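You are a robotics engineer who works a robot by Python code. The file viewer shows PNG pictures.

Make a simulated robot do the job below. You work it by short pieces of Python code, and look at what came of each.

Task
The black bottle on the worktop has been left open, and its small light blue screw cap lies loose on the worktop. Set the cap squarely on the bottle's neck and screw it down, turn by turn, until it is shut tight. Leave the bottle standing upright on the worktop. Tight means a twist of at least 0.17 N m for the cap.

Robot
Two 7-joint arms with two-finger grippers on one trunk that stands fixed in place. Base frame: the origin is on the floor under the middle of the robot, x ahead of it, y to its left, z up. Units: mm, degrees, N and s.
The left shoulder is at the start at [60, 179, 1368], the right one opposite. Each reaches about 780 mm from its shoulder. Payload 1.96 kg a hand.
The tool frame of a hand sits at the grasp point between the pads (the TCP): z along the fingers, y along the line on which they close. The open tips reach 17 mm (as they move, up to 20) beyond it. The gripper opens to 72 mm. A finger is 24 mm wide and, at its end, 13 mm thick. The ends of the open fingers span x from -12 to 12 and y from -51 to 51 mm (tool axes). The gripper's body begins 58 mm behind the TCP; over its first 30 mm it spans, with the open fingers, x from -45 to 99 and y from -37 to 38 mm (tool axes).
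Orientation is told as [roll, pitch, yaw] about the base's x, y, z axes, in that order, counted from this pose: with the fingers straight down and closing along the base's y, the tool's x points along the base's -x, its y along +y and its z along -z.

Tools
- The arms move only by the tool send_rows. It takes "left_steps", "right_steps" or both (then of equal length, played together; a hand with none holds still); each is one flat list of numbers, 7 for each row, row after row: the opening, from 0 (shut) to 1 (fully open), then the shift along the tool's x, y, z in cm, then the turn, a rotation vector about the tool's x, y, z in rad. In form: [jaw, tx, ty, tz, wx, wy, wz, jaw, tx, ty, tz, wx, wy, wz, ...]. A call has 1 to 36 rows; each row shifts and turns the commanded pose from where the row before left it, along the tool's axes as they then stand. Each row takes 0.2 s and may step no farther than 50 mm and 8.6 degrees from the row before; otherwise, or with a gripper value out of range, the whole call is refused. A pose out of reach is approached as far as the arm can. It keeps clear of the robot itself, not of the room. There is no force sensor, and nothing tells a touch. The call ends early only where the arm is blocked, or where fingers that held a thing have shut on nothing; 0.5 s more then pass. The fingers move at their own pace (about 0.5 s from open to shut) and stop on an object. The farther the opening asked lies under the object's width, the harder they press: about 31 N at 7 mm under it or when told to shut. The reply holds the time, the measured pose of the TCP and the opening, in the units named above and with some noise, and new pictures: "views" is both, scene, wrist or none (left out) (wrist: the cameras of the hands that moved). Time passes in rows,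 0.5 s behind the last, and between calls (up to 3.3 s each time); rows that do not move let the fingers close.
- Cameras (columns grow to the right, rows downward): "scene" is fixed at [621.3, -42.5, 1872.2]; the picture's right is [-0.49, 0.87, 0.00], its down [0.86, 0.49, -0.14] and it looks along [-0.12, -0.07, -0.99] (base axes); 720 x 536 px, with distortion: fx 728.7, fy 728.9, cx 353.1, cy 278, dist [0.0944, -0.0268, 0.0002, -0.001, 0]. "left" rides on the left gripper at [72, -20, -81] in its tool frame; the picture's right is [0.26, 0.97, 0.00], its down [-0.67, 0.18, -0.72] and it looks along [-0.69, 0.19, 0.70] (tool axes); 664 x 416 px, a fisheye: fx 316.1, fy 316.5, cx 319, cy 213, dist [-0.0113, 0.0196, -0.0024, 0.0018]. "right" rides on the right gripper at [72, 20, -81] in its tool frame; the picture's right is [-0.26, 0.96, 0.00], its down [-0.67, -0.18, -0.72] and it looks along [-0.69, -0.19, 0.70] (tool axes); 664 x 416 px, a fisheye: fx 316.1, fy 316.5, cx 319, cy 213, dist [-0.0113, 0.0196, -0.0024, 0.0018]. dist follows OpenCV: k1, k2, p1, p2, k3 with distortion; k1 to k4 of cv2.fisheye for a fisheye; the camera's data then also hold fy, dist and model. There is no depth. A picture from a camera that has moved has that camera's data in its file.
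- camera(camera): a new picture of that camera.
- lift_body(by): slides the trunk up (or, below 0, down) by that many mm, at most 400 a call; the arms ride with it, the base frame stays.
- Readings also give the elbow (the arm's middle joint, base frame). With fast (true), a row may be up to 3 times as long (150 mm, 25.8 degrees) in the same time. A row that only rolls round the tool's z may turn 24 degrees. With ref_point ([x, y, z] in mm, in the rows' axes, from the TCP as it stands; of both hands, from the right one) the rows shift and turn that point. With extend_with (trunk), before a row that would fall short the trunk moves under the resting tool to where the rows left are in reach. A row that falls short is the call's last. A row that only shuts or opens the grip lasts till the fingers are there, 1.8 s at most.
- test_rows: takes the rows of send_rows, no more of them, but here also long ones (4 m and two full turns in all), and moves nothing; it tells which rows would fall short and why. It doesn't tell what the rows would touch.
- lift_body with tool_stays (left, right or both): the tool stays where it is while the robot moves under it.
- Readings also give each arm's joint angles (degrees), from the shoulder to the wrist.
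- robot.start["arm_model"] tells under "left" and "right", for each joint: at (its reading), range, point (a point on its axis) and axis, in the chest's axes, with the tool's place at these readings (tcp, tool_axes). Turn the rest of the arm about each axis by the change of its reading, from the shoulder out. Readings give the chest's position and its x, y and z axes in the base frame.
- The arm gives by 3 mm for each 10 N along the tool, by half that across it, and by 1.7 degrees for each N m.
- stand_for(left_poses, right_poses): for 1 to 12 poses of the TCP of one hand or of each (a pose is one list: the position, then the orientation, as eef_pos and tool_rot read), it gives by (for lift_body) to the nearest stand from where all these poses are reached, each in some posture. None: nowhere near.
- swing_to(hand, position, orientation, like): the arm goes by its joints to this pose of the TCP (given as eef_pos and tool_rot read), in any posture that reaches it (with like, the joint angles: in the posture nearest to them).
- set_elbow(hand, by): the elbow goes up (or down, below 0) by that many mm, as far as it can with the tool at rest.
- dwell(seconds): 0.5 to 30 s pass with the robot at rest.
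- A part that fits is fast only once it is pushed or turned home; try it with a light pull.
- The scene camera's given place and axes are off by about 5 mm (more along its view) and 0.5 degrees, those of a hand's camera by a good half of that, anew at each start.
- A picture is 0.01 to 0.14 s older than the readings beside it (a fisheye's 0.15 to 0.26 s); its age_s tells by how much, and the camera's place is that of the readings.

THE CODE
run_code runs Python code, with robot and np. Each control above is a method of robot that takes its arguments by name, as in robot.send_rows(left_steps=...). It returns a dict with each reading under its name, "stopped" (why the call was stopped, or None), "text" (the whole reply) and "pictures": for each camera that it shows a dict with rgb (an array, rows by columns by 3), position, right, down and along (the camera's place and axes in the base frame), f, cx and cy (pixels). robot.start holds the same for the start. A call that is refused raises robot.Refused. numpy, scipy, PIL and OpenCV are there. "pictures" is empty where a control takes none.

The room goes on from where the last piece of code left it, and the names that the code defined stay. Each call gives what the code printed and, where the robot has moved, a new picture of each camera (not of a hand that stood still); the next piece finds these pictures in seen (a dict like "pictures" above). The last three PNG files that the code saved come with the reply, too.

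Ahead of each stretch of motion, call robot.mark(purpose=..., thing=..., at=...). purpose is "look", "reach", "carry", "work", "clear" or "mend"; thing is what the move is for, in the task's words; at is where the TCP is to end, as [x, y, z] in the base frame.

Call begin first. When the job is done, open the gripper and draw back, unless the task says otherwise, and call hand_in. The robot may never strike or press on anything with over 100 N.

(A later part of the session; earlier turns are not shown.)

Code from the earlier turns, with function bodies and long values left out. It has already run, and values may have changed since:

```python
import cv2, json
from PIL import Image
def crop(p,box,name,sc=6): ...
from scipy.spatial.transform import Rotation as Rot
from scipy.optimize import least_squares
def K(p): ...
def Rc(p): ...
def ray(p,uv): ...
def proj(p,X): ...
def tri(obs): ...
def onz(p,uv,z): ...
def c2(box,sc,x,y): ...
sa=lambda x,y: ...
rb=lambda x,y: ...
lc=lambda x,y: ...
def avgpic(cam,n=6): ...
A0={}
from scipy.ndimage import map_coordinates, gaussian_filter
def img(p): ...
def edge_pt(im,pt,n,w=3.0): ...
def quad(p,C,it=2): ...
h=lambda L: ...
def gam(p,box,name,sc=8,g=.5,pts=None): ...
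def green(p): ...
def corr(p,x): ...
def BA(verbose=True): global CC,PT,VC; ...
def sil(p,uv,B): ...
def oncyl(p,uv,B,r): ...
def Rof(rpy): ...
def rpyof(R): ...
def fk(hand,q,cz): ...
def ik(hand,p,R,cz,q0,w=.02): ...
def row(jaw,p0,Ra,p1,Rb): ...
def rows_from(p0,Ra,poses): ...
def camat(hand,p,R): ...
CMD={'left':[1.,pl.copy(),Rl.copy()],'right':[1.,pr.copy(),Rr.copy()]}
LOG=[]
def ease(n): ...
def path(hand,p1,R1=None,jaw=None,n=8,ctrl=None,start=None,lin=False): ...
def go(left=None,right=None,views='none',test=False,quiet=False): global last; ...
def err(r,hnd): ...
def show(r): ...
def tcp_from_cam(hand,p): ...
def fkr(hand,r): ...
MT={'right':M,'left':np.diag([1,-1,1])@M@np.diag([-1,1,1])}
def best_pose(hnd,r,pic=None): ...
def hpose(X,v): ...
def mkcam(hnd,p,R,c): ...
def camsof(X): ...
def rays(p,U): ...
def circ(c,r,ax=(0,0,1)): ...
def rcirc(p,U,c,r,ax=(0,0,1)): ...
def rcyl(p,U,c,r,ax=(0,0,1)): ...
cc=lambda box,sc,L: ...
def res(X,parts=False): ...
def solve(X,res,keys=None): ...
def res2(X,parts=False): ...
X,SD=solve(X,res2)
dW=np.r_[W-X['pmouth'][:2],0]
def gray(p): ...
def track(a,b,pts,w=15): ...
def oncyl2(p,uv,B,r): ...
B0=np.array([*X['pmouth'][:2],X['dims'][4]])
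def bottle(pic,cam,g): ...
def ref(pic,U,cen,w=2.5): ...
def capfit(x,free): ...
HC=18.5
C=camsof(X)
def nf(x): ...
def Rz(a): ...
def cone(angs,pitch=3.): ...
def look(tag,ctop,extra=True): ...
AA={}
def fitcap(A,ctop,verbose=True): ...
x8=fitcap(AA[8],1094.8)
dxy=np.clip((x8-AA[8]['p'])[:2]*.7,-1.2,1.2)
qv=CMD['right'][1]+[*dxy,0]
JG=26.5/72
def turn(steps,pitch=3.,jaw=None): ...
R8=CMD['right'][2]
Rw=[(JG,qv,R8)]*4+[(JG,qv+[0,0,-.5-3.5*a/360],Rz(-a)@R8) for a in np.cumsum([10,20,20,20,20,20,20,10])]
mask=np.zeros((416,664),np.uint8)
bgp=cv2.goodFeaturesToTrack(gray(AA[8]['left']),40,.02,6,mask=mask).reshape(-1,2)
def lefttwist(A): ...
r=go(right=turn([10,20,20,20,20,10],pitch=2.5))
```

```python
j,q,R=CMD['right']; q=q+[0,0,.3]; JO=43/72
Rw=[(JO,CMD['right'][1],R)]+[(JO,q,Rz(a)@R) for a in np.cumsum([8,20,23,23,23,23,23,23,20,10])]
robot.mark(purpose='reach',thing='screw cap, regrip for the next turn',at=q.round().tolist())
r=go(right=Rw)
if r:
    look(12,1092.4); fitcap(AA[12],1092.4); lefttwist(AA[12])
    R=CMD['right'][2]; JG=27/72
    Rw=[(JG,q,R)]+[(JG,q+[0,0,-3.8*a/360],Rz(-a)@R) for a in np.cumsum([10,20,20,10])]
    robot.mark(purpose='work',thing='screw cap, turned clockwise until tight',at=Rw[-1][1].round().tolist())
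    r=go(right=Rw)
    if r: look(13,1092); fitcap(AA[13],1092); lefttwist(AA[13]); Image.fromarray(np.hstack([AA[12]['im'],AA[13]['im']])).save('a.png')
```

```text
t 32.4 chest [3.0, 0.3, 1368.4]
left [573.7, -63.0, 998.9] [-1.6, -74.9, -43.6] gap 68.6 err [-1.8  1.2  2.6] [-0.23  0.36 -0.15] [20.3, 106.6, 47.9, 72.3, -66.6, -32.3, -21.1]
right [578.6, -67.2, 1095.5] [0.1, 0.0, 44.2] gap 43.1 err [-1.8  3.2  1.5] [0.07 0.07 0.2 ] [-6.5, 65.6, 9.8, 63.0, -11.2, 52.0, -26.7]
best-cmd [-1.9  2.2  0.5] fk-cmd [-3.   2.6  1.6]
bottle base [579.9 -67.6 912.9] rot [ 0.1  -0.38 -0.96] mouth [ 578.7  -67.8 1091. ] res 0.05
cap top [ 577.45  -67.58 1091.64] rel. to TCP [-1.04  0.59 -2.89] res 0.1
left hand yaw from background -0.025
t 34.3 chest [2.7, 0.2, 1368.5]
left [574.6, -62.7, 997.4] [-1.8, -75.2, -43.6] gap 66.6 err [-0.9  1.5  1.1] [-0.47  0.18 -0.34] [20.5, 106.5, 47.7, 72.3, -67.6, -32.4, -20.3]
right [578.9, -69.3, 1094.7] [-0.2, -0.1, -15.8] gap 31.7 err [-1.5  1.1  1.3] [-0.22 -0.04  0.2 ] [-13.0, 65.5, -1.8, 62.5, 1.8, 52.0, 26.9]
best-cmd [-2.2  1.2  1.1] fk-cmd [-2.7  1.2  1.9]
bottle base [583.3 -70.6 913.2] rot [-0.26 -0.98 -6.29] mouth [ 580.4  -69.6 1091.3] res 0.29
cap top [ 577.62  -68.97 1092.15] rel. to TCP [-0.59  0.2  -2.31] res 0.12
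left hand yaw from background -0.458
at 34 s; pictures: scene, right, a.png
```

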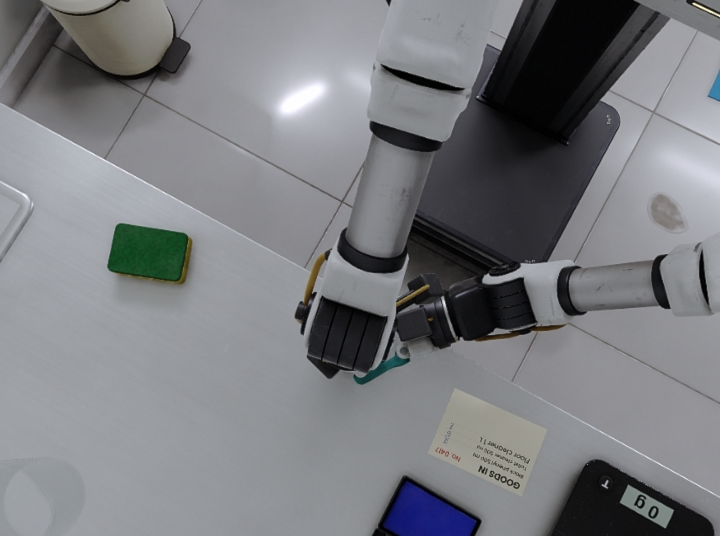

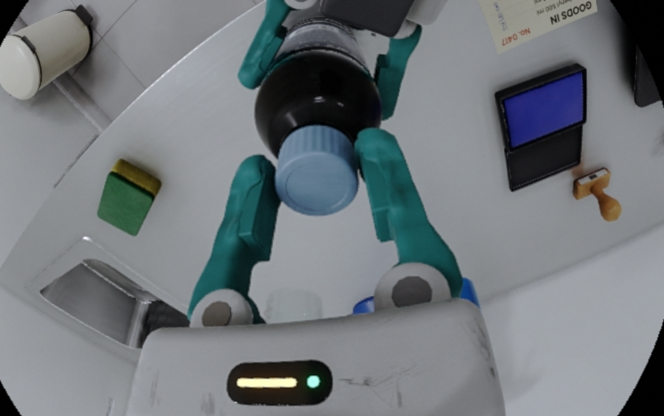

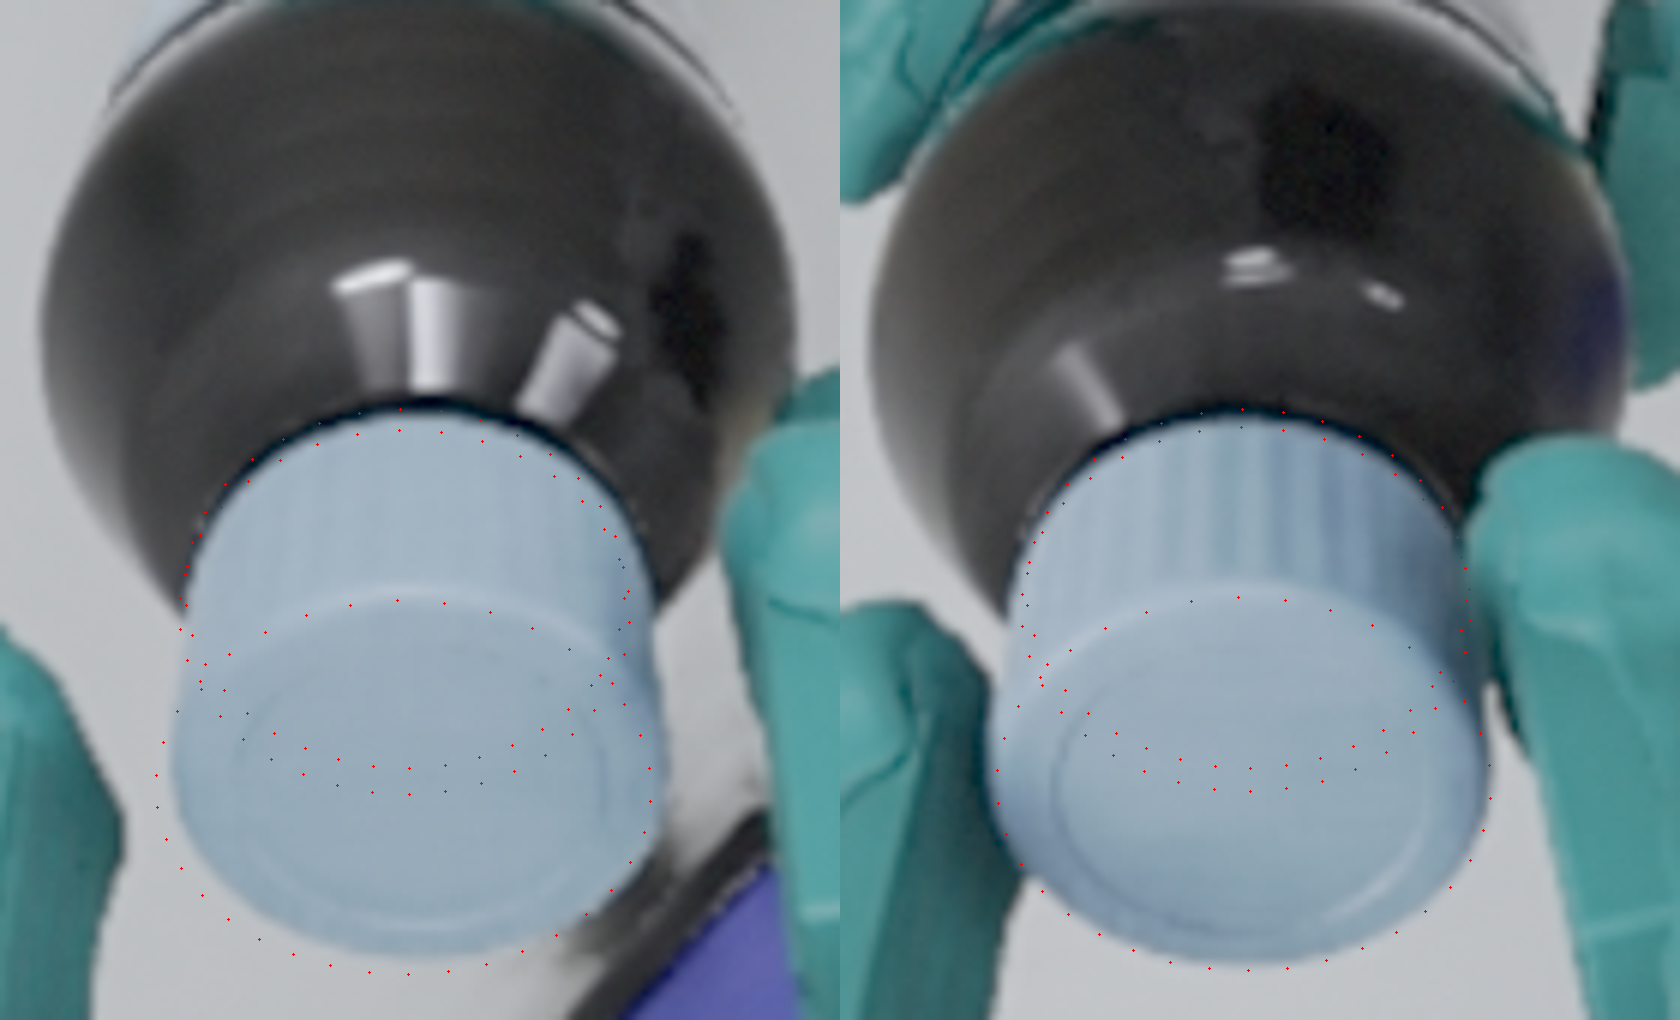

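```python
A=look('13b',1092); lefttwist(A)
mask=np.zeros((416,664),np.uint8); mask[80:250,480:550]=1; mask[290:410,520:650]=1; mask[125:175,615:655]=1; mask[3:120,95:235]=1
bg=cv2.goodFeaturesToTrack(gray(AA[12]['left']),60,.01,8,mask=mask).reshape(-1,2)
q=track(AA[12]['left'],A['left'],bg); _,a=rays(C['l4'],bg); _,b=rays(C['l4'],q)
daz=np.degrees(np.arctan2(a[:,1],a[:,0])-np.arctan2(b[:,1],b[:,0])); dele=np.degrees(np.arcsin(a[:,2])-np.arcsin(b[:,2]))
for nm,m in (('sponge',(bg[:,0]<235)&(bg[:,1]<18)),('tap',(bg[:,0]<235)&(bg[:,1]>=18)),('spray',(bg[:,0]>470)&(bg[:,0]<555)&(bg[:,1]<260)),('wall',bg[:,1]>280),('ink',(bg[:,0]>610)&(bg[:,1]<200))):
    if m.any(): print(nm,m.sum(),np.median(daz[m]).round(2),np.median(dele[m]).round(2))
Image.fromarray(np.vstack([gam(AA[12]['left'],(0,0,664,416),None,2,.6)[:700],gam(A['left'],(0,0,664,416),None,2,.6)[:700]])).save('b.png')
for k in (8,9,10,11,12,13):
    r=AA[k]['r']; c=[l[1] for l in LOG if l[0] is r][0]['right'][2]
    print(k,[np.degrees(Rot.from_matrix(R@c.T).as_rotvec())[2].round(2) for R in (Rof(r['right_tool_rot']),fkr('right',r)[1],Rc(AA[k]['right'])@MT['right'].T)])
gam(A['right'],(220,0,440,230),'c.png',5,.6);
```

```text
best-cmd [-2.2  1.2  1.1] fk-cmd [-2.7  1.2  1.9]
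bottle base [583.3 -70.5 913.2] rot [-0.25 -0.94 -6.27] mouth [ 580.4  -69.6 1091.3] res 0.3
left hand yaw from background -0.46
sponge 4 -0.64 0.13
tap 4 -0.62 0.22
spray 18 -0.49 0.15
wall 30 -0.41 0.05
ink 4 -0.38 0.05
8 [np.float64(-0.1), np.float64(-0.05), np.float64(-0.11)]
9 [np.float64(-0.1), np.float64(-0.08), np.float64(-0.08)]
10 [np.float64(0.0), np.float64(-0.04), np.float64(-0.1)]
11 [np.float64(-0.3), np.float64(-0.22), np.float64(-0.21)]
12 [np.float64(0.2), np.float64(0.2), np.float64(0.23)]
13 [np.float64(0.2), np.float64(0.25), np.float64(0.38)]
at 34 s; pictures: a.png, b.png, c.png
```

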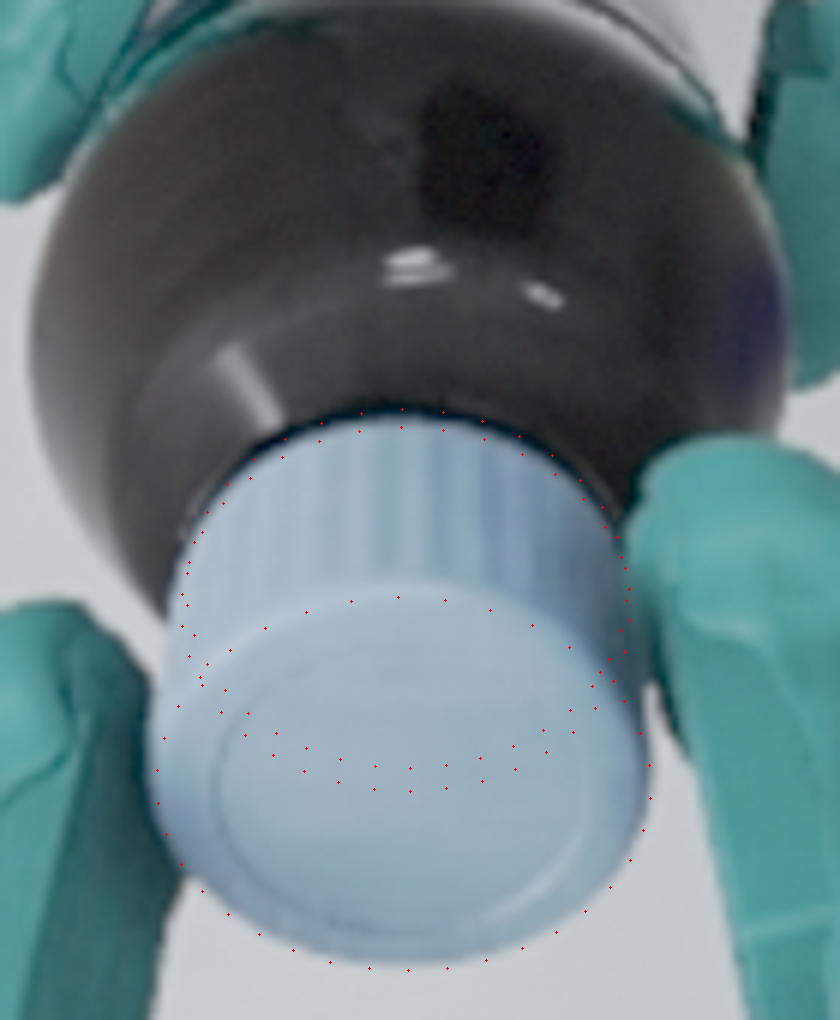

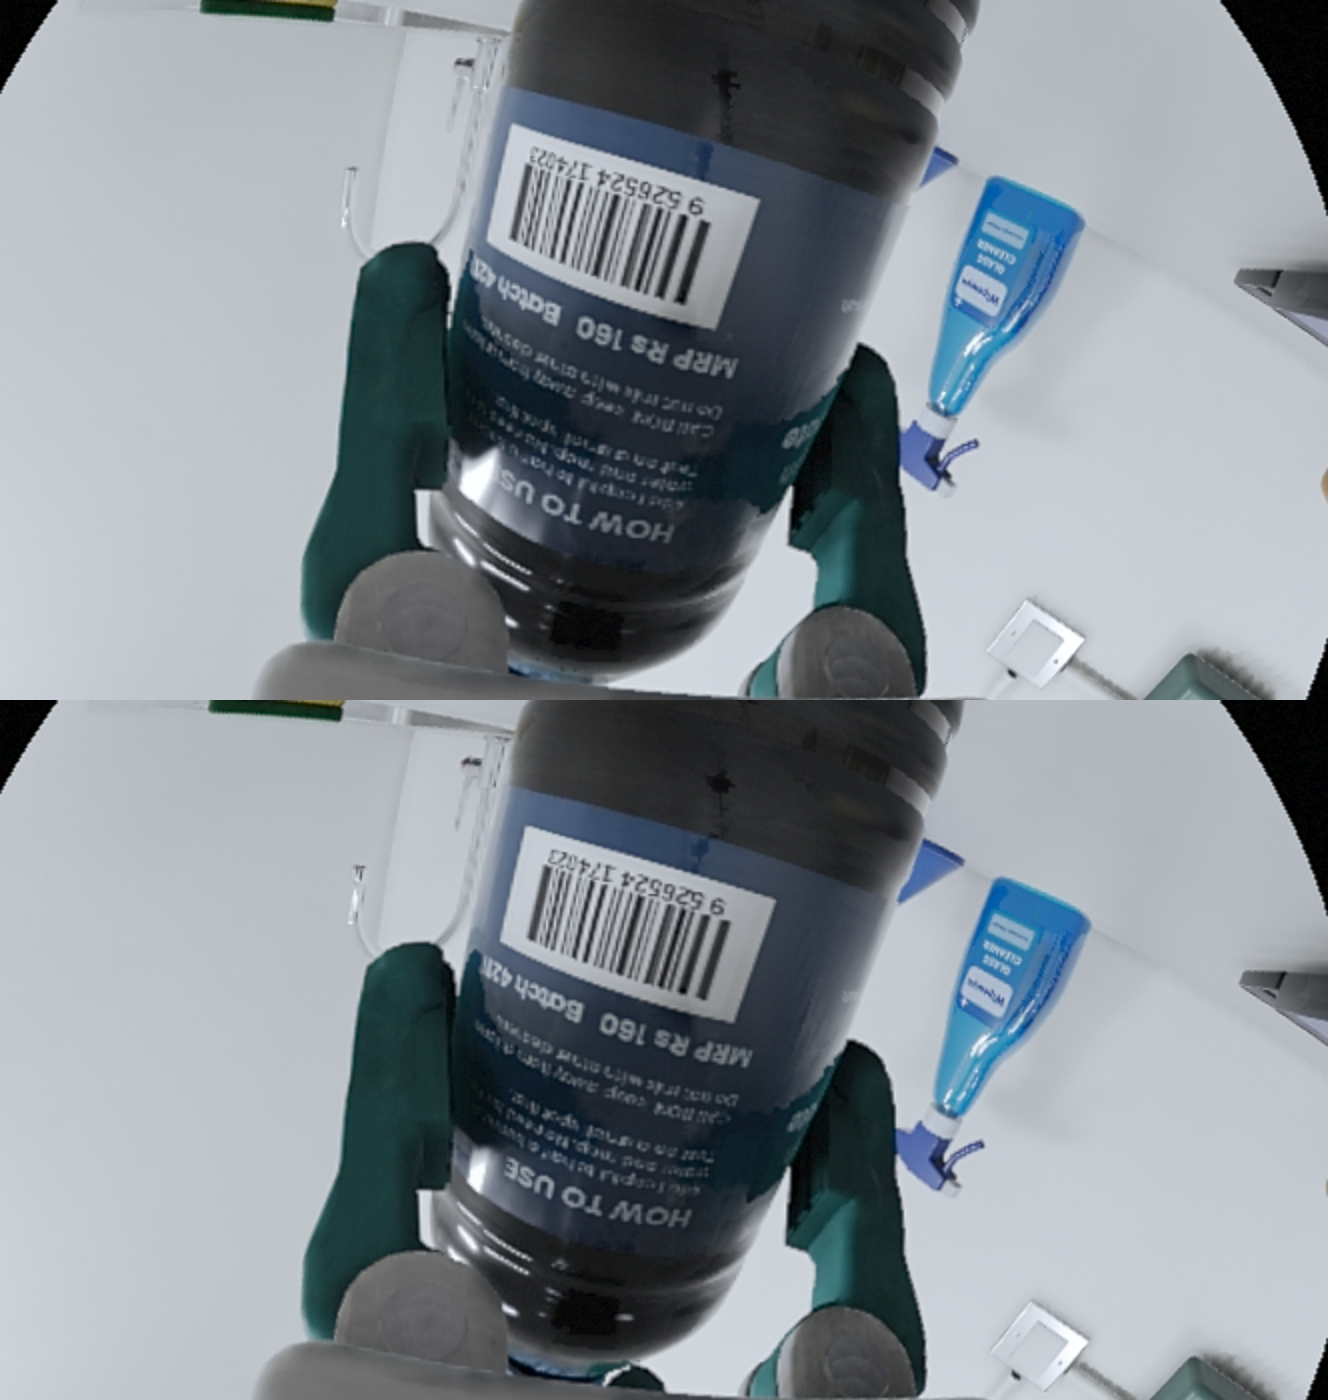

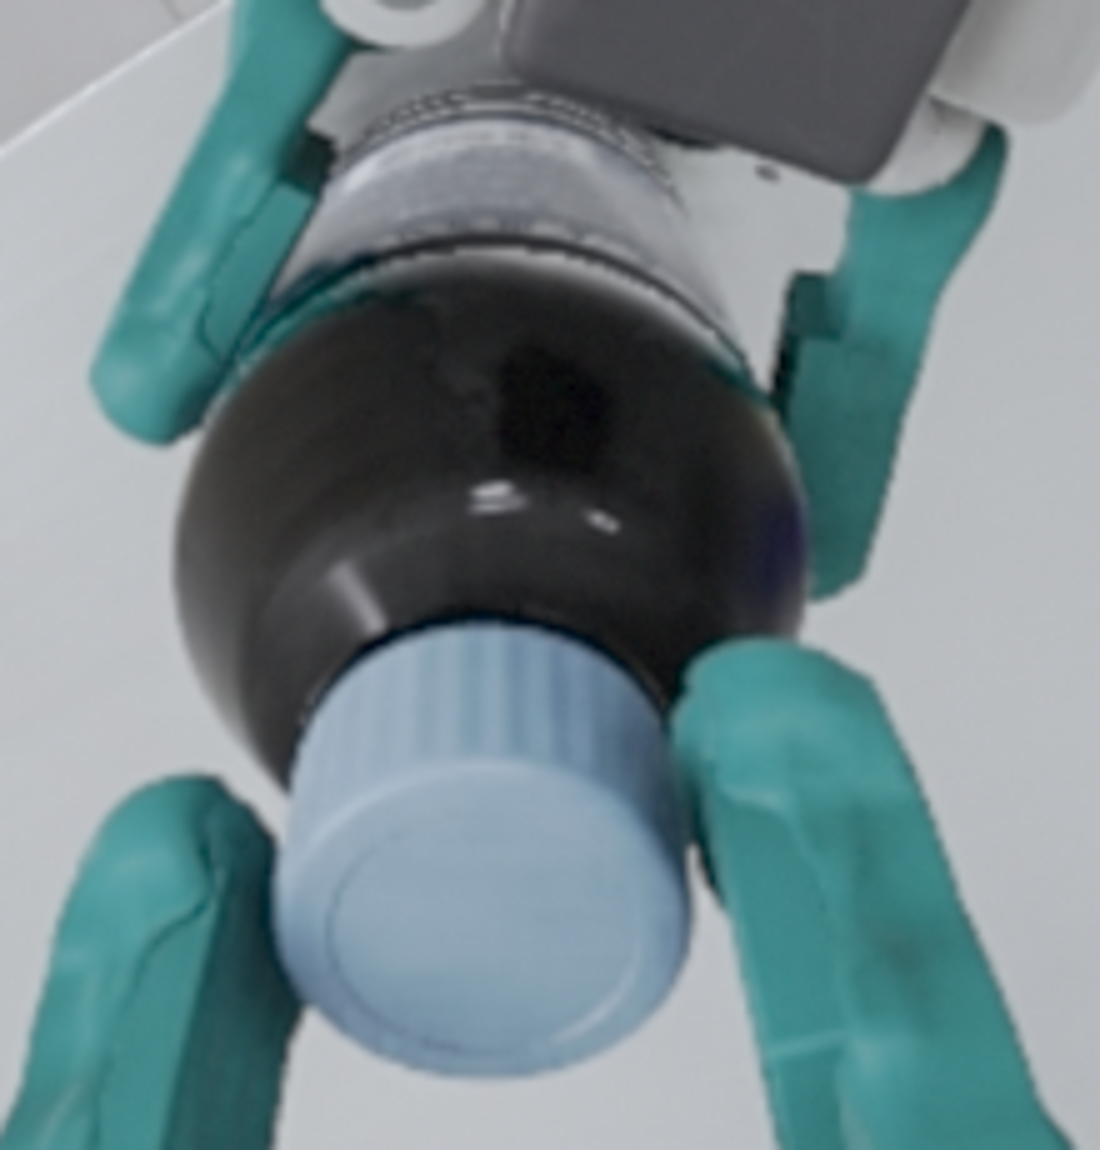

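```python
j,q,R=CMD['right']; JF=22/72
Rw=[(JF,q,R)]+[(JF,q,Rz(-a)@R) for a in (4,8,10)]
robot.mark(purpose='work',thing='screw cap, last snug clockwise',at=q.round().tolist())
r=go(right=Rw)
def ribs(A,x):
    cam=A['cam']; v=cam['position'][:2]-x[:2]; a0=np.arctan2(v[1],v[0]); an=np.radians(np.arange(-50,50,.5)); im=img(A['right']).mean(2); out=0
    for dz in np.arange(-15,-4,1.):
        Q=proj(cam,x+np.c_[15.3*np.cos(a0+an),15.3*np.sin(a0+an),dz+0*an]); out=out+map_coordinates(im,[Q[:,1],Q[:,0]],order=1)
    return out-gaussian_filter(out,12)
if r:
    A=look(14,1092); x14=fitcap(A,1092); lefttwist(A)
    print('right give',[np.degrees(Rot.from_matrix(R_@CMD['right'][2].T).as_rotvec())[2].round(2) for R_ in (Rof(r['right_tool_rot']),fkr('right',r)[1],Rc(A['right'])@MT['right'].T)])
    Image.fromarray(np.hstack([gam(AA[k]['right'],(250,55,390,225),None,6,.8) for k in(13,14)])).save('a.png')
```

```text
t 35.6 chest [3.2, 0.3, 1368.4]
left [574.9, -62.9, 997.4] [-2.1, -74.8, -43.7] gap 66.6 err [-0.6  1.3  1.1] [-0.25  0.53 -0.73] [20.4, 106.4, 47.6, 72.2, -68.5, -32.1, -19.2]
right [579.0, -68.7, 1094.7] [-0.4, -0.1, -24.9] gap 29.8 err [-1.4  1.7  1.3] [-0.4   0.08  1.1 ] [-14.2, 65.3, -3.6, 62.9, 3.7, 51.9, 35.2]
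best-cmd [-1.9  1.6  1.3] fk-cmd [-3.4  2.3  2. ]
bottle base [583.3 -70.5 913.2] rot [-0.25 -0.95 -6.27] mouth [ 580.4  -69.6 1091.3] res 0.3
cap top [ 579.14  -69.1  1092.56] rel. to TCP [ 0.71 -0.36 -2.1 ] res 0.1
left hand yaw from background -0.514
right give [np.float64(1.1), np.float64(1.21), np.float64(1.16)]
at 36 s; pictures: scene, right, a.png
```

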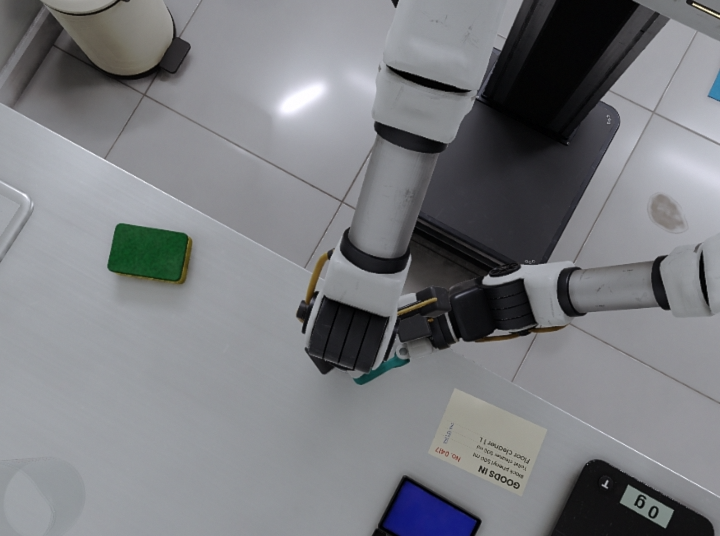

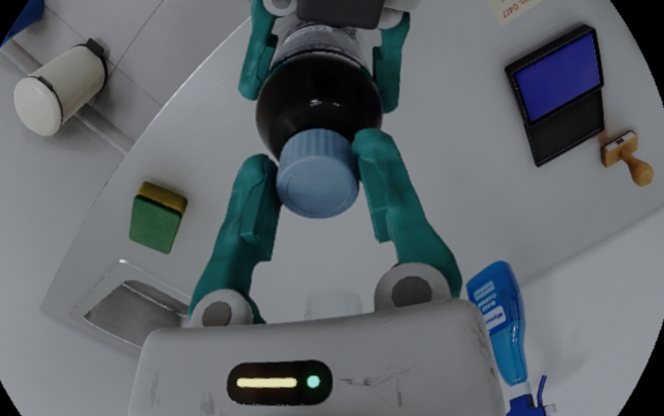

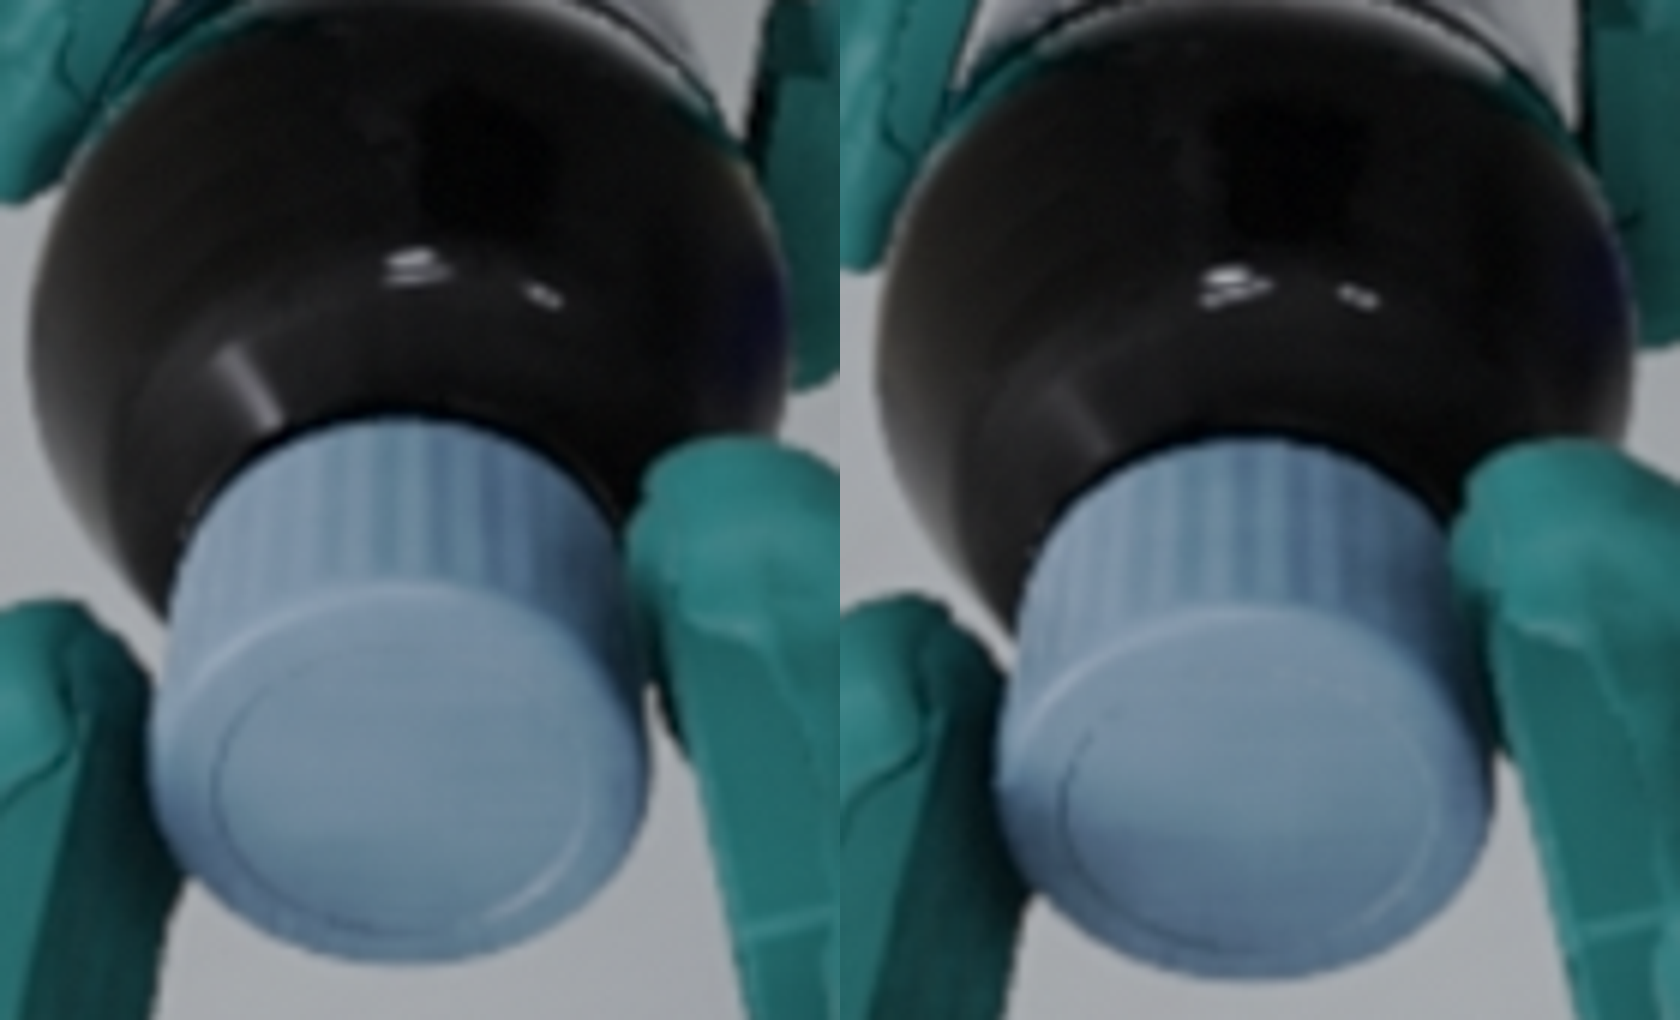

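```python
j,q,R=CMD['right']; JO=.72
Rw=[(JO,q,R)]
end=np.array([455,-175,1205.])
Rw+=path('right',q+[0,0,27],n=2,start=Rw[-1],lin=True)
Rw+=path('right',end,Rof([0,-8,0]),1,n=7,ctrl=[q+[-15,-12,85]],start=Rw[-1])
robot.mark(purpose='clear',thing='screw cap',at=end.tolist())
r=go(right=Rw)
if r:
    A15={c:avgpic(c,3)[0] for c in('scene','right','left')}; lefttwist(A15)
    pL,RLm=best_pose('left',last,A15['left']); print(pL-CMD['left'][1])
    bx,m15=bottle(A15['left'],mkcam('left',pL,RLm,X['cl']),B0+dW)
    gam(A15['scene'],(305,285,425,395),'b.png',8,.6)
```

```text
t 38.8 chest [1.6, 1.5, 1369.5]
left [574.1, -63.8, 997.1] [-1.4, -75.0, -43.6] gap 66.6 err [-1.4  0.4  0.8] [-0.26  0.25  0.05] [20.1, 106.7, 48.0, 71.9, -66.8, -32.3, -20.8]
right [453.7, -173.3, 1207.2] [-0.1, -8.1, 0.1] gap 72.0 err [-1.3  1.7  2.2] [-0.1  -0.1   0.09] [-0.5, 21.6, 0.4, 117.1, -0.8, 33.0, 1.4]
left hand yaw from background -0.069
[-1.80509147  0.99705581  2.29269627]
bottle base [581.  -69.8 912.4] rot [ 0.19  0.07 -6.18] mouth [ 581.2  -70.4 1090.5] res 0.24
at 39 s; pictures: scene, right, b.png
```

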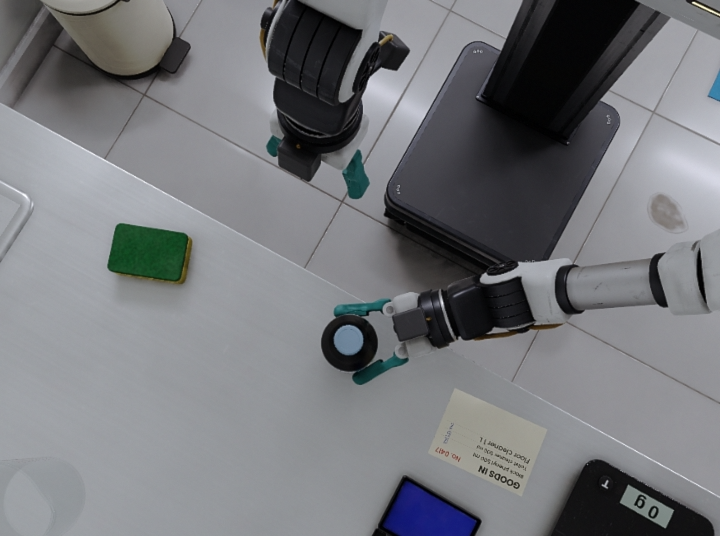

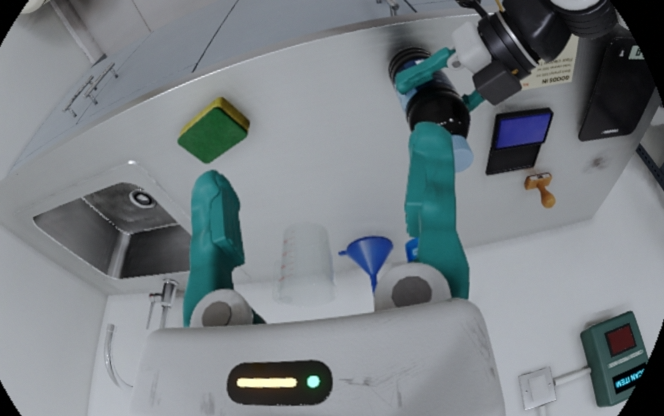

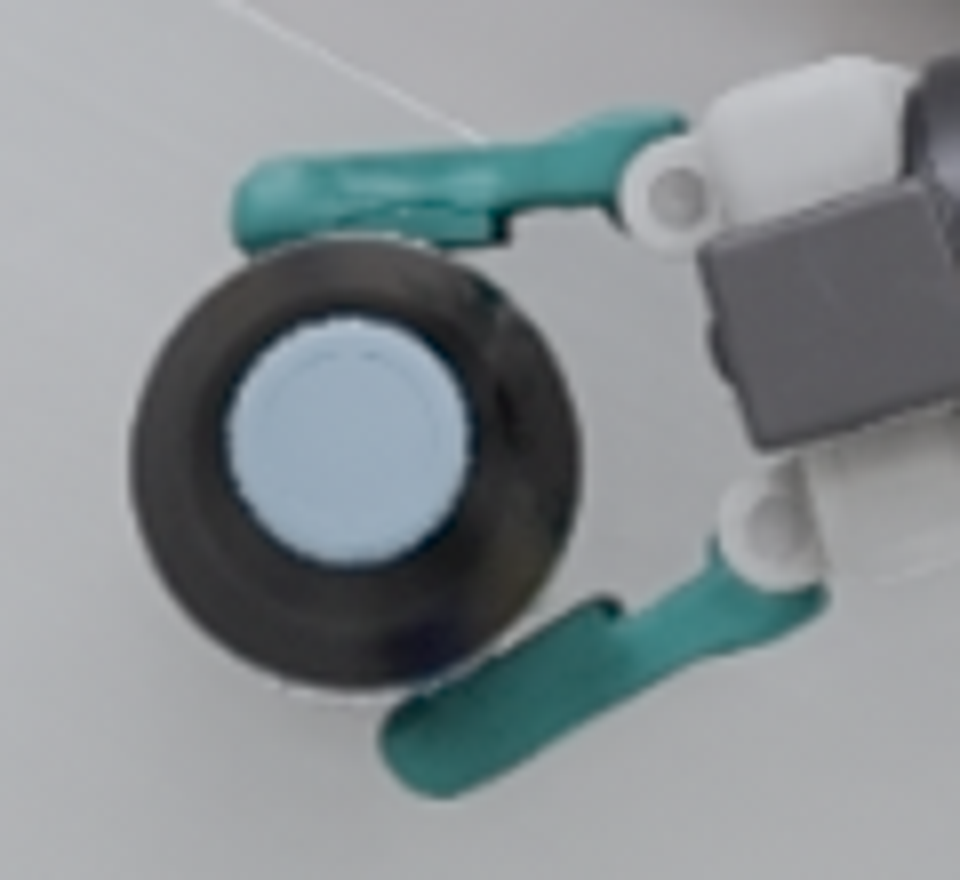

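```python
p0=CMD['left'][1]; dB=np.r_[B0[:2]-bx[:2],0]*.97
robot.mark(purpose='carry',thing='black bottle, back to its place on the worktop',at=(p0+dB).round().tolist())
r=go(left=path('left',p0+dB,n=8,ctrl=[p0+[0,0,18],p0+dB+[0,0,18]]))
if r:
    A16={c:avgpic(c,3)[0] for c in('left',)}
    pL,RLm=best_pose('left',last,A16['left']); print(pL)
    bottle(A16['left'],mkcam('left',pL,RLm,X['cl']),B0)
```

```text
t 40.8 chest [1.7, 1.8, 1369.7]
left [635.4, -1.4, 998.4] [-1.5, -75.1, -43.5] gap 66.6 err [-0.4  0.3  2.1] [-0.35  0.2   0.05] [17.2, 105.7, 42.1, 54.2, -88.1, -33.5, 10.9]
right [453.4, -173.1, 1207.3] [-0.2, -8.0, 0.0] gap 72.0 err [-1.6  1.9  2.3] [-0.2  -0.   -0.03] [-0.6, 21.6, 0.4, 117.1, -0.9, 33.1, 1.5]
[ 6.34330661e+02 -2.79407472e-01  9.98866698e+02]
bottle base [641.9  -7.1 912.8] rot [ 0.05 -0.1  -6.18] mouth [ 641.5   -7.2 1090.9] res 0.3
at 41 s; pictures: scene, left
```

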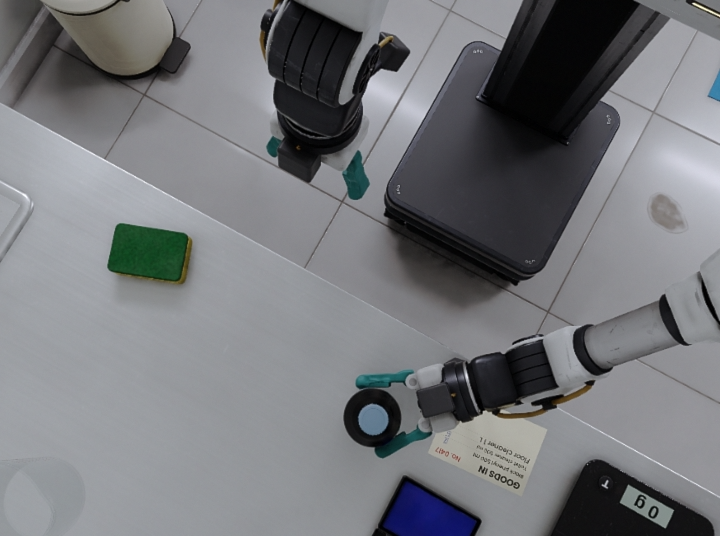

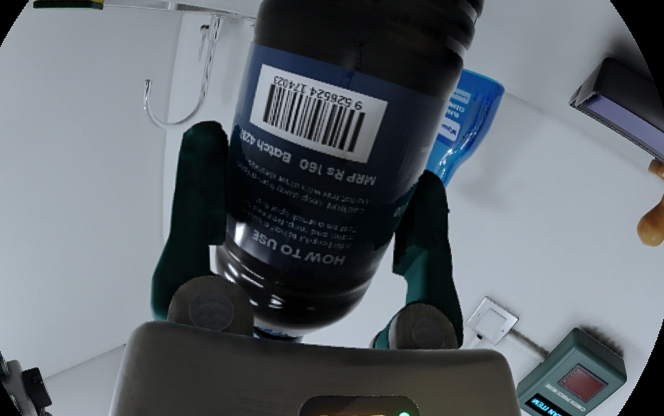

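```python
j,p0,R=CMD['left']; end=p0-R[:,2]*135+[0,0,25]
L=[(1,p0,R)]; L+=path('left',end,n=7,ctrl=[p0-R[:,2]*80],start=L[-1])
robot.mark(purpose='clear',thing='black bottle',at=end.round().tolist())
r=go(left=L)
A17={c:avgpic(c,3)[0] for c in('scene','left')}
pL,RLm=best_pose('left',last,A17['left']); cam=mkcam('left',pL,RLm,X['cl'])
u=proj(cam,[642,-7,1075])[0].astype(int)
gam(A17['left'],(u[0]-60,u[1]-70,u[0]+60,u[1]+45),'a.png',8,.65)
Image.fromarray(np.clip(abs(img(A17['scene'])-img(A0['scene']))*3,0,255).astype(np.uint8)).save('b.png')
```

```text
t 43.0 chest [3.0, 0.7, 1368.4]
left [542.8, 90.4, 1055.8] [0.6, -74.8, -45.4] gap 72.1 err [-0.8 -0.1 -0.4] [0.25 0.03 0.18] [45.5, 88.2, 39.7, 96.8, -81.6, -35.5, -9.4]
right [453.1, -171.9, 1208.3] [-0.2, -8.0, 0.0] gap 72.0 err [-1.9  3.1  3.3] [-0.2  -0.   -0.03] [-0.6, 21.6, 0.4, 116.9, -0.8, 33.4, 1.5]
at 43 s; pictures: scene, left, a.png, b.png
```

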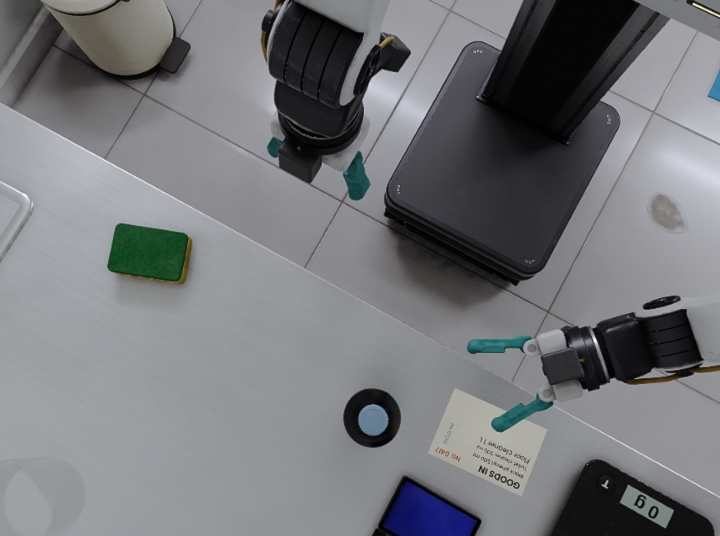

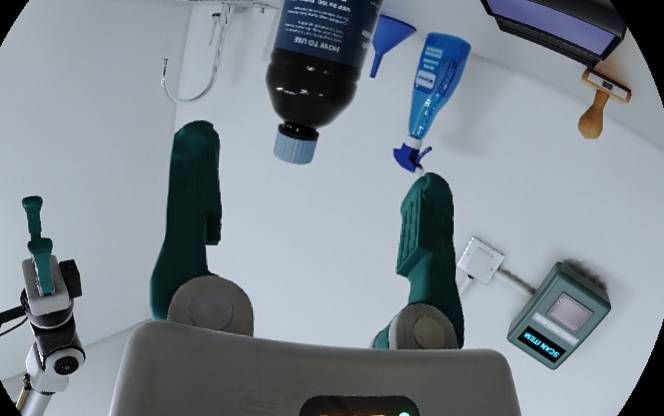

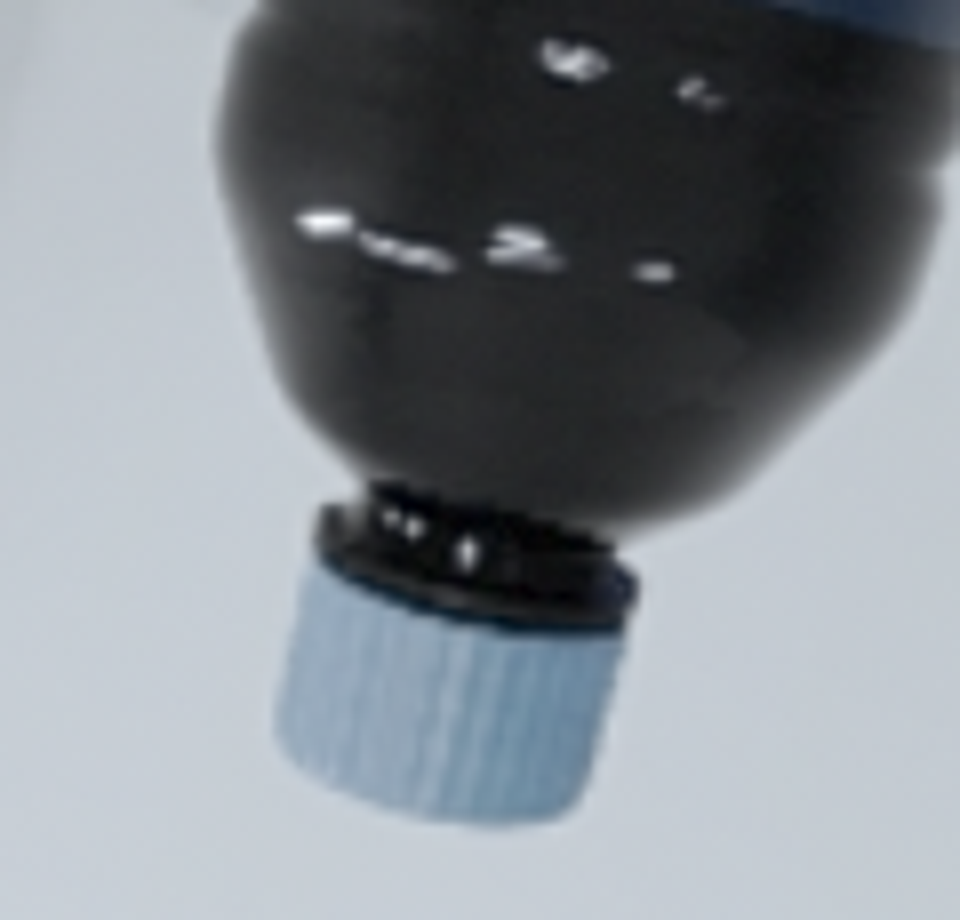

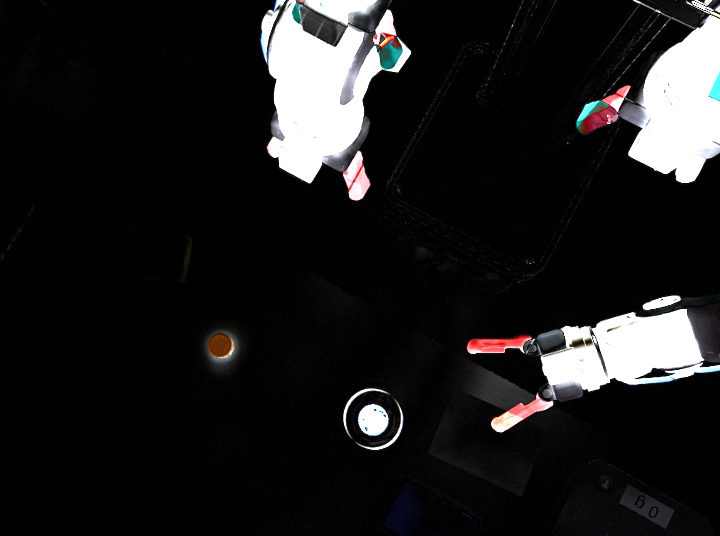

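Request:
hand_in()

```text
Handed in.
```

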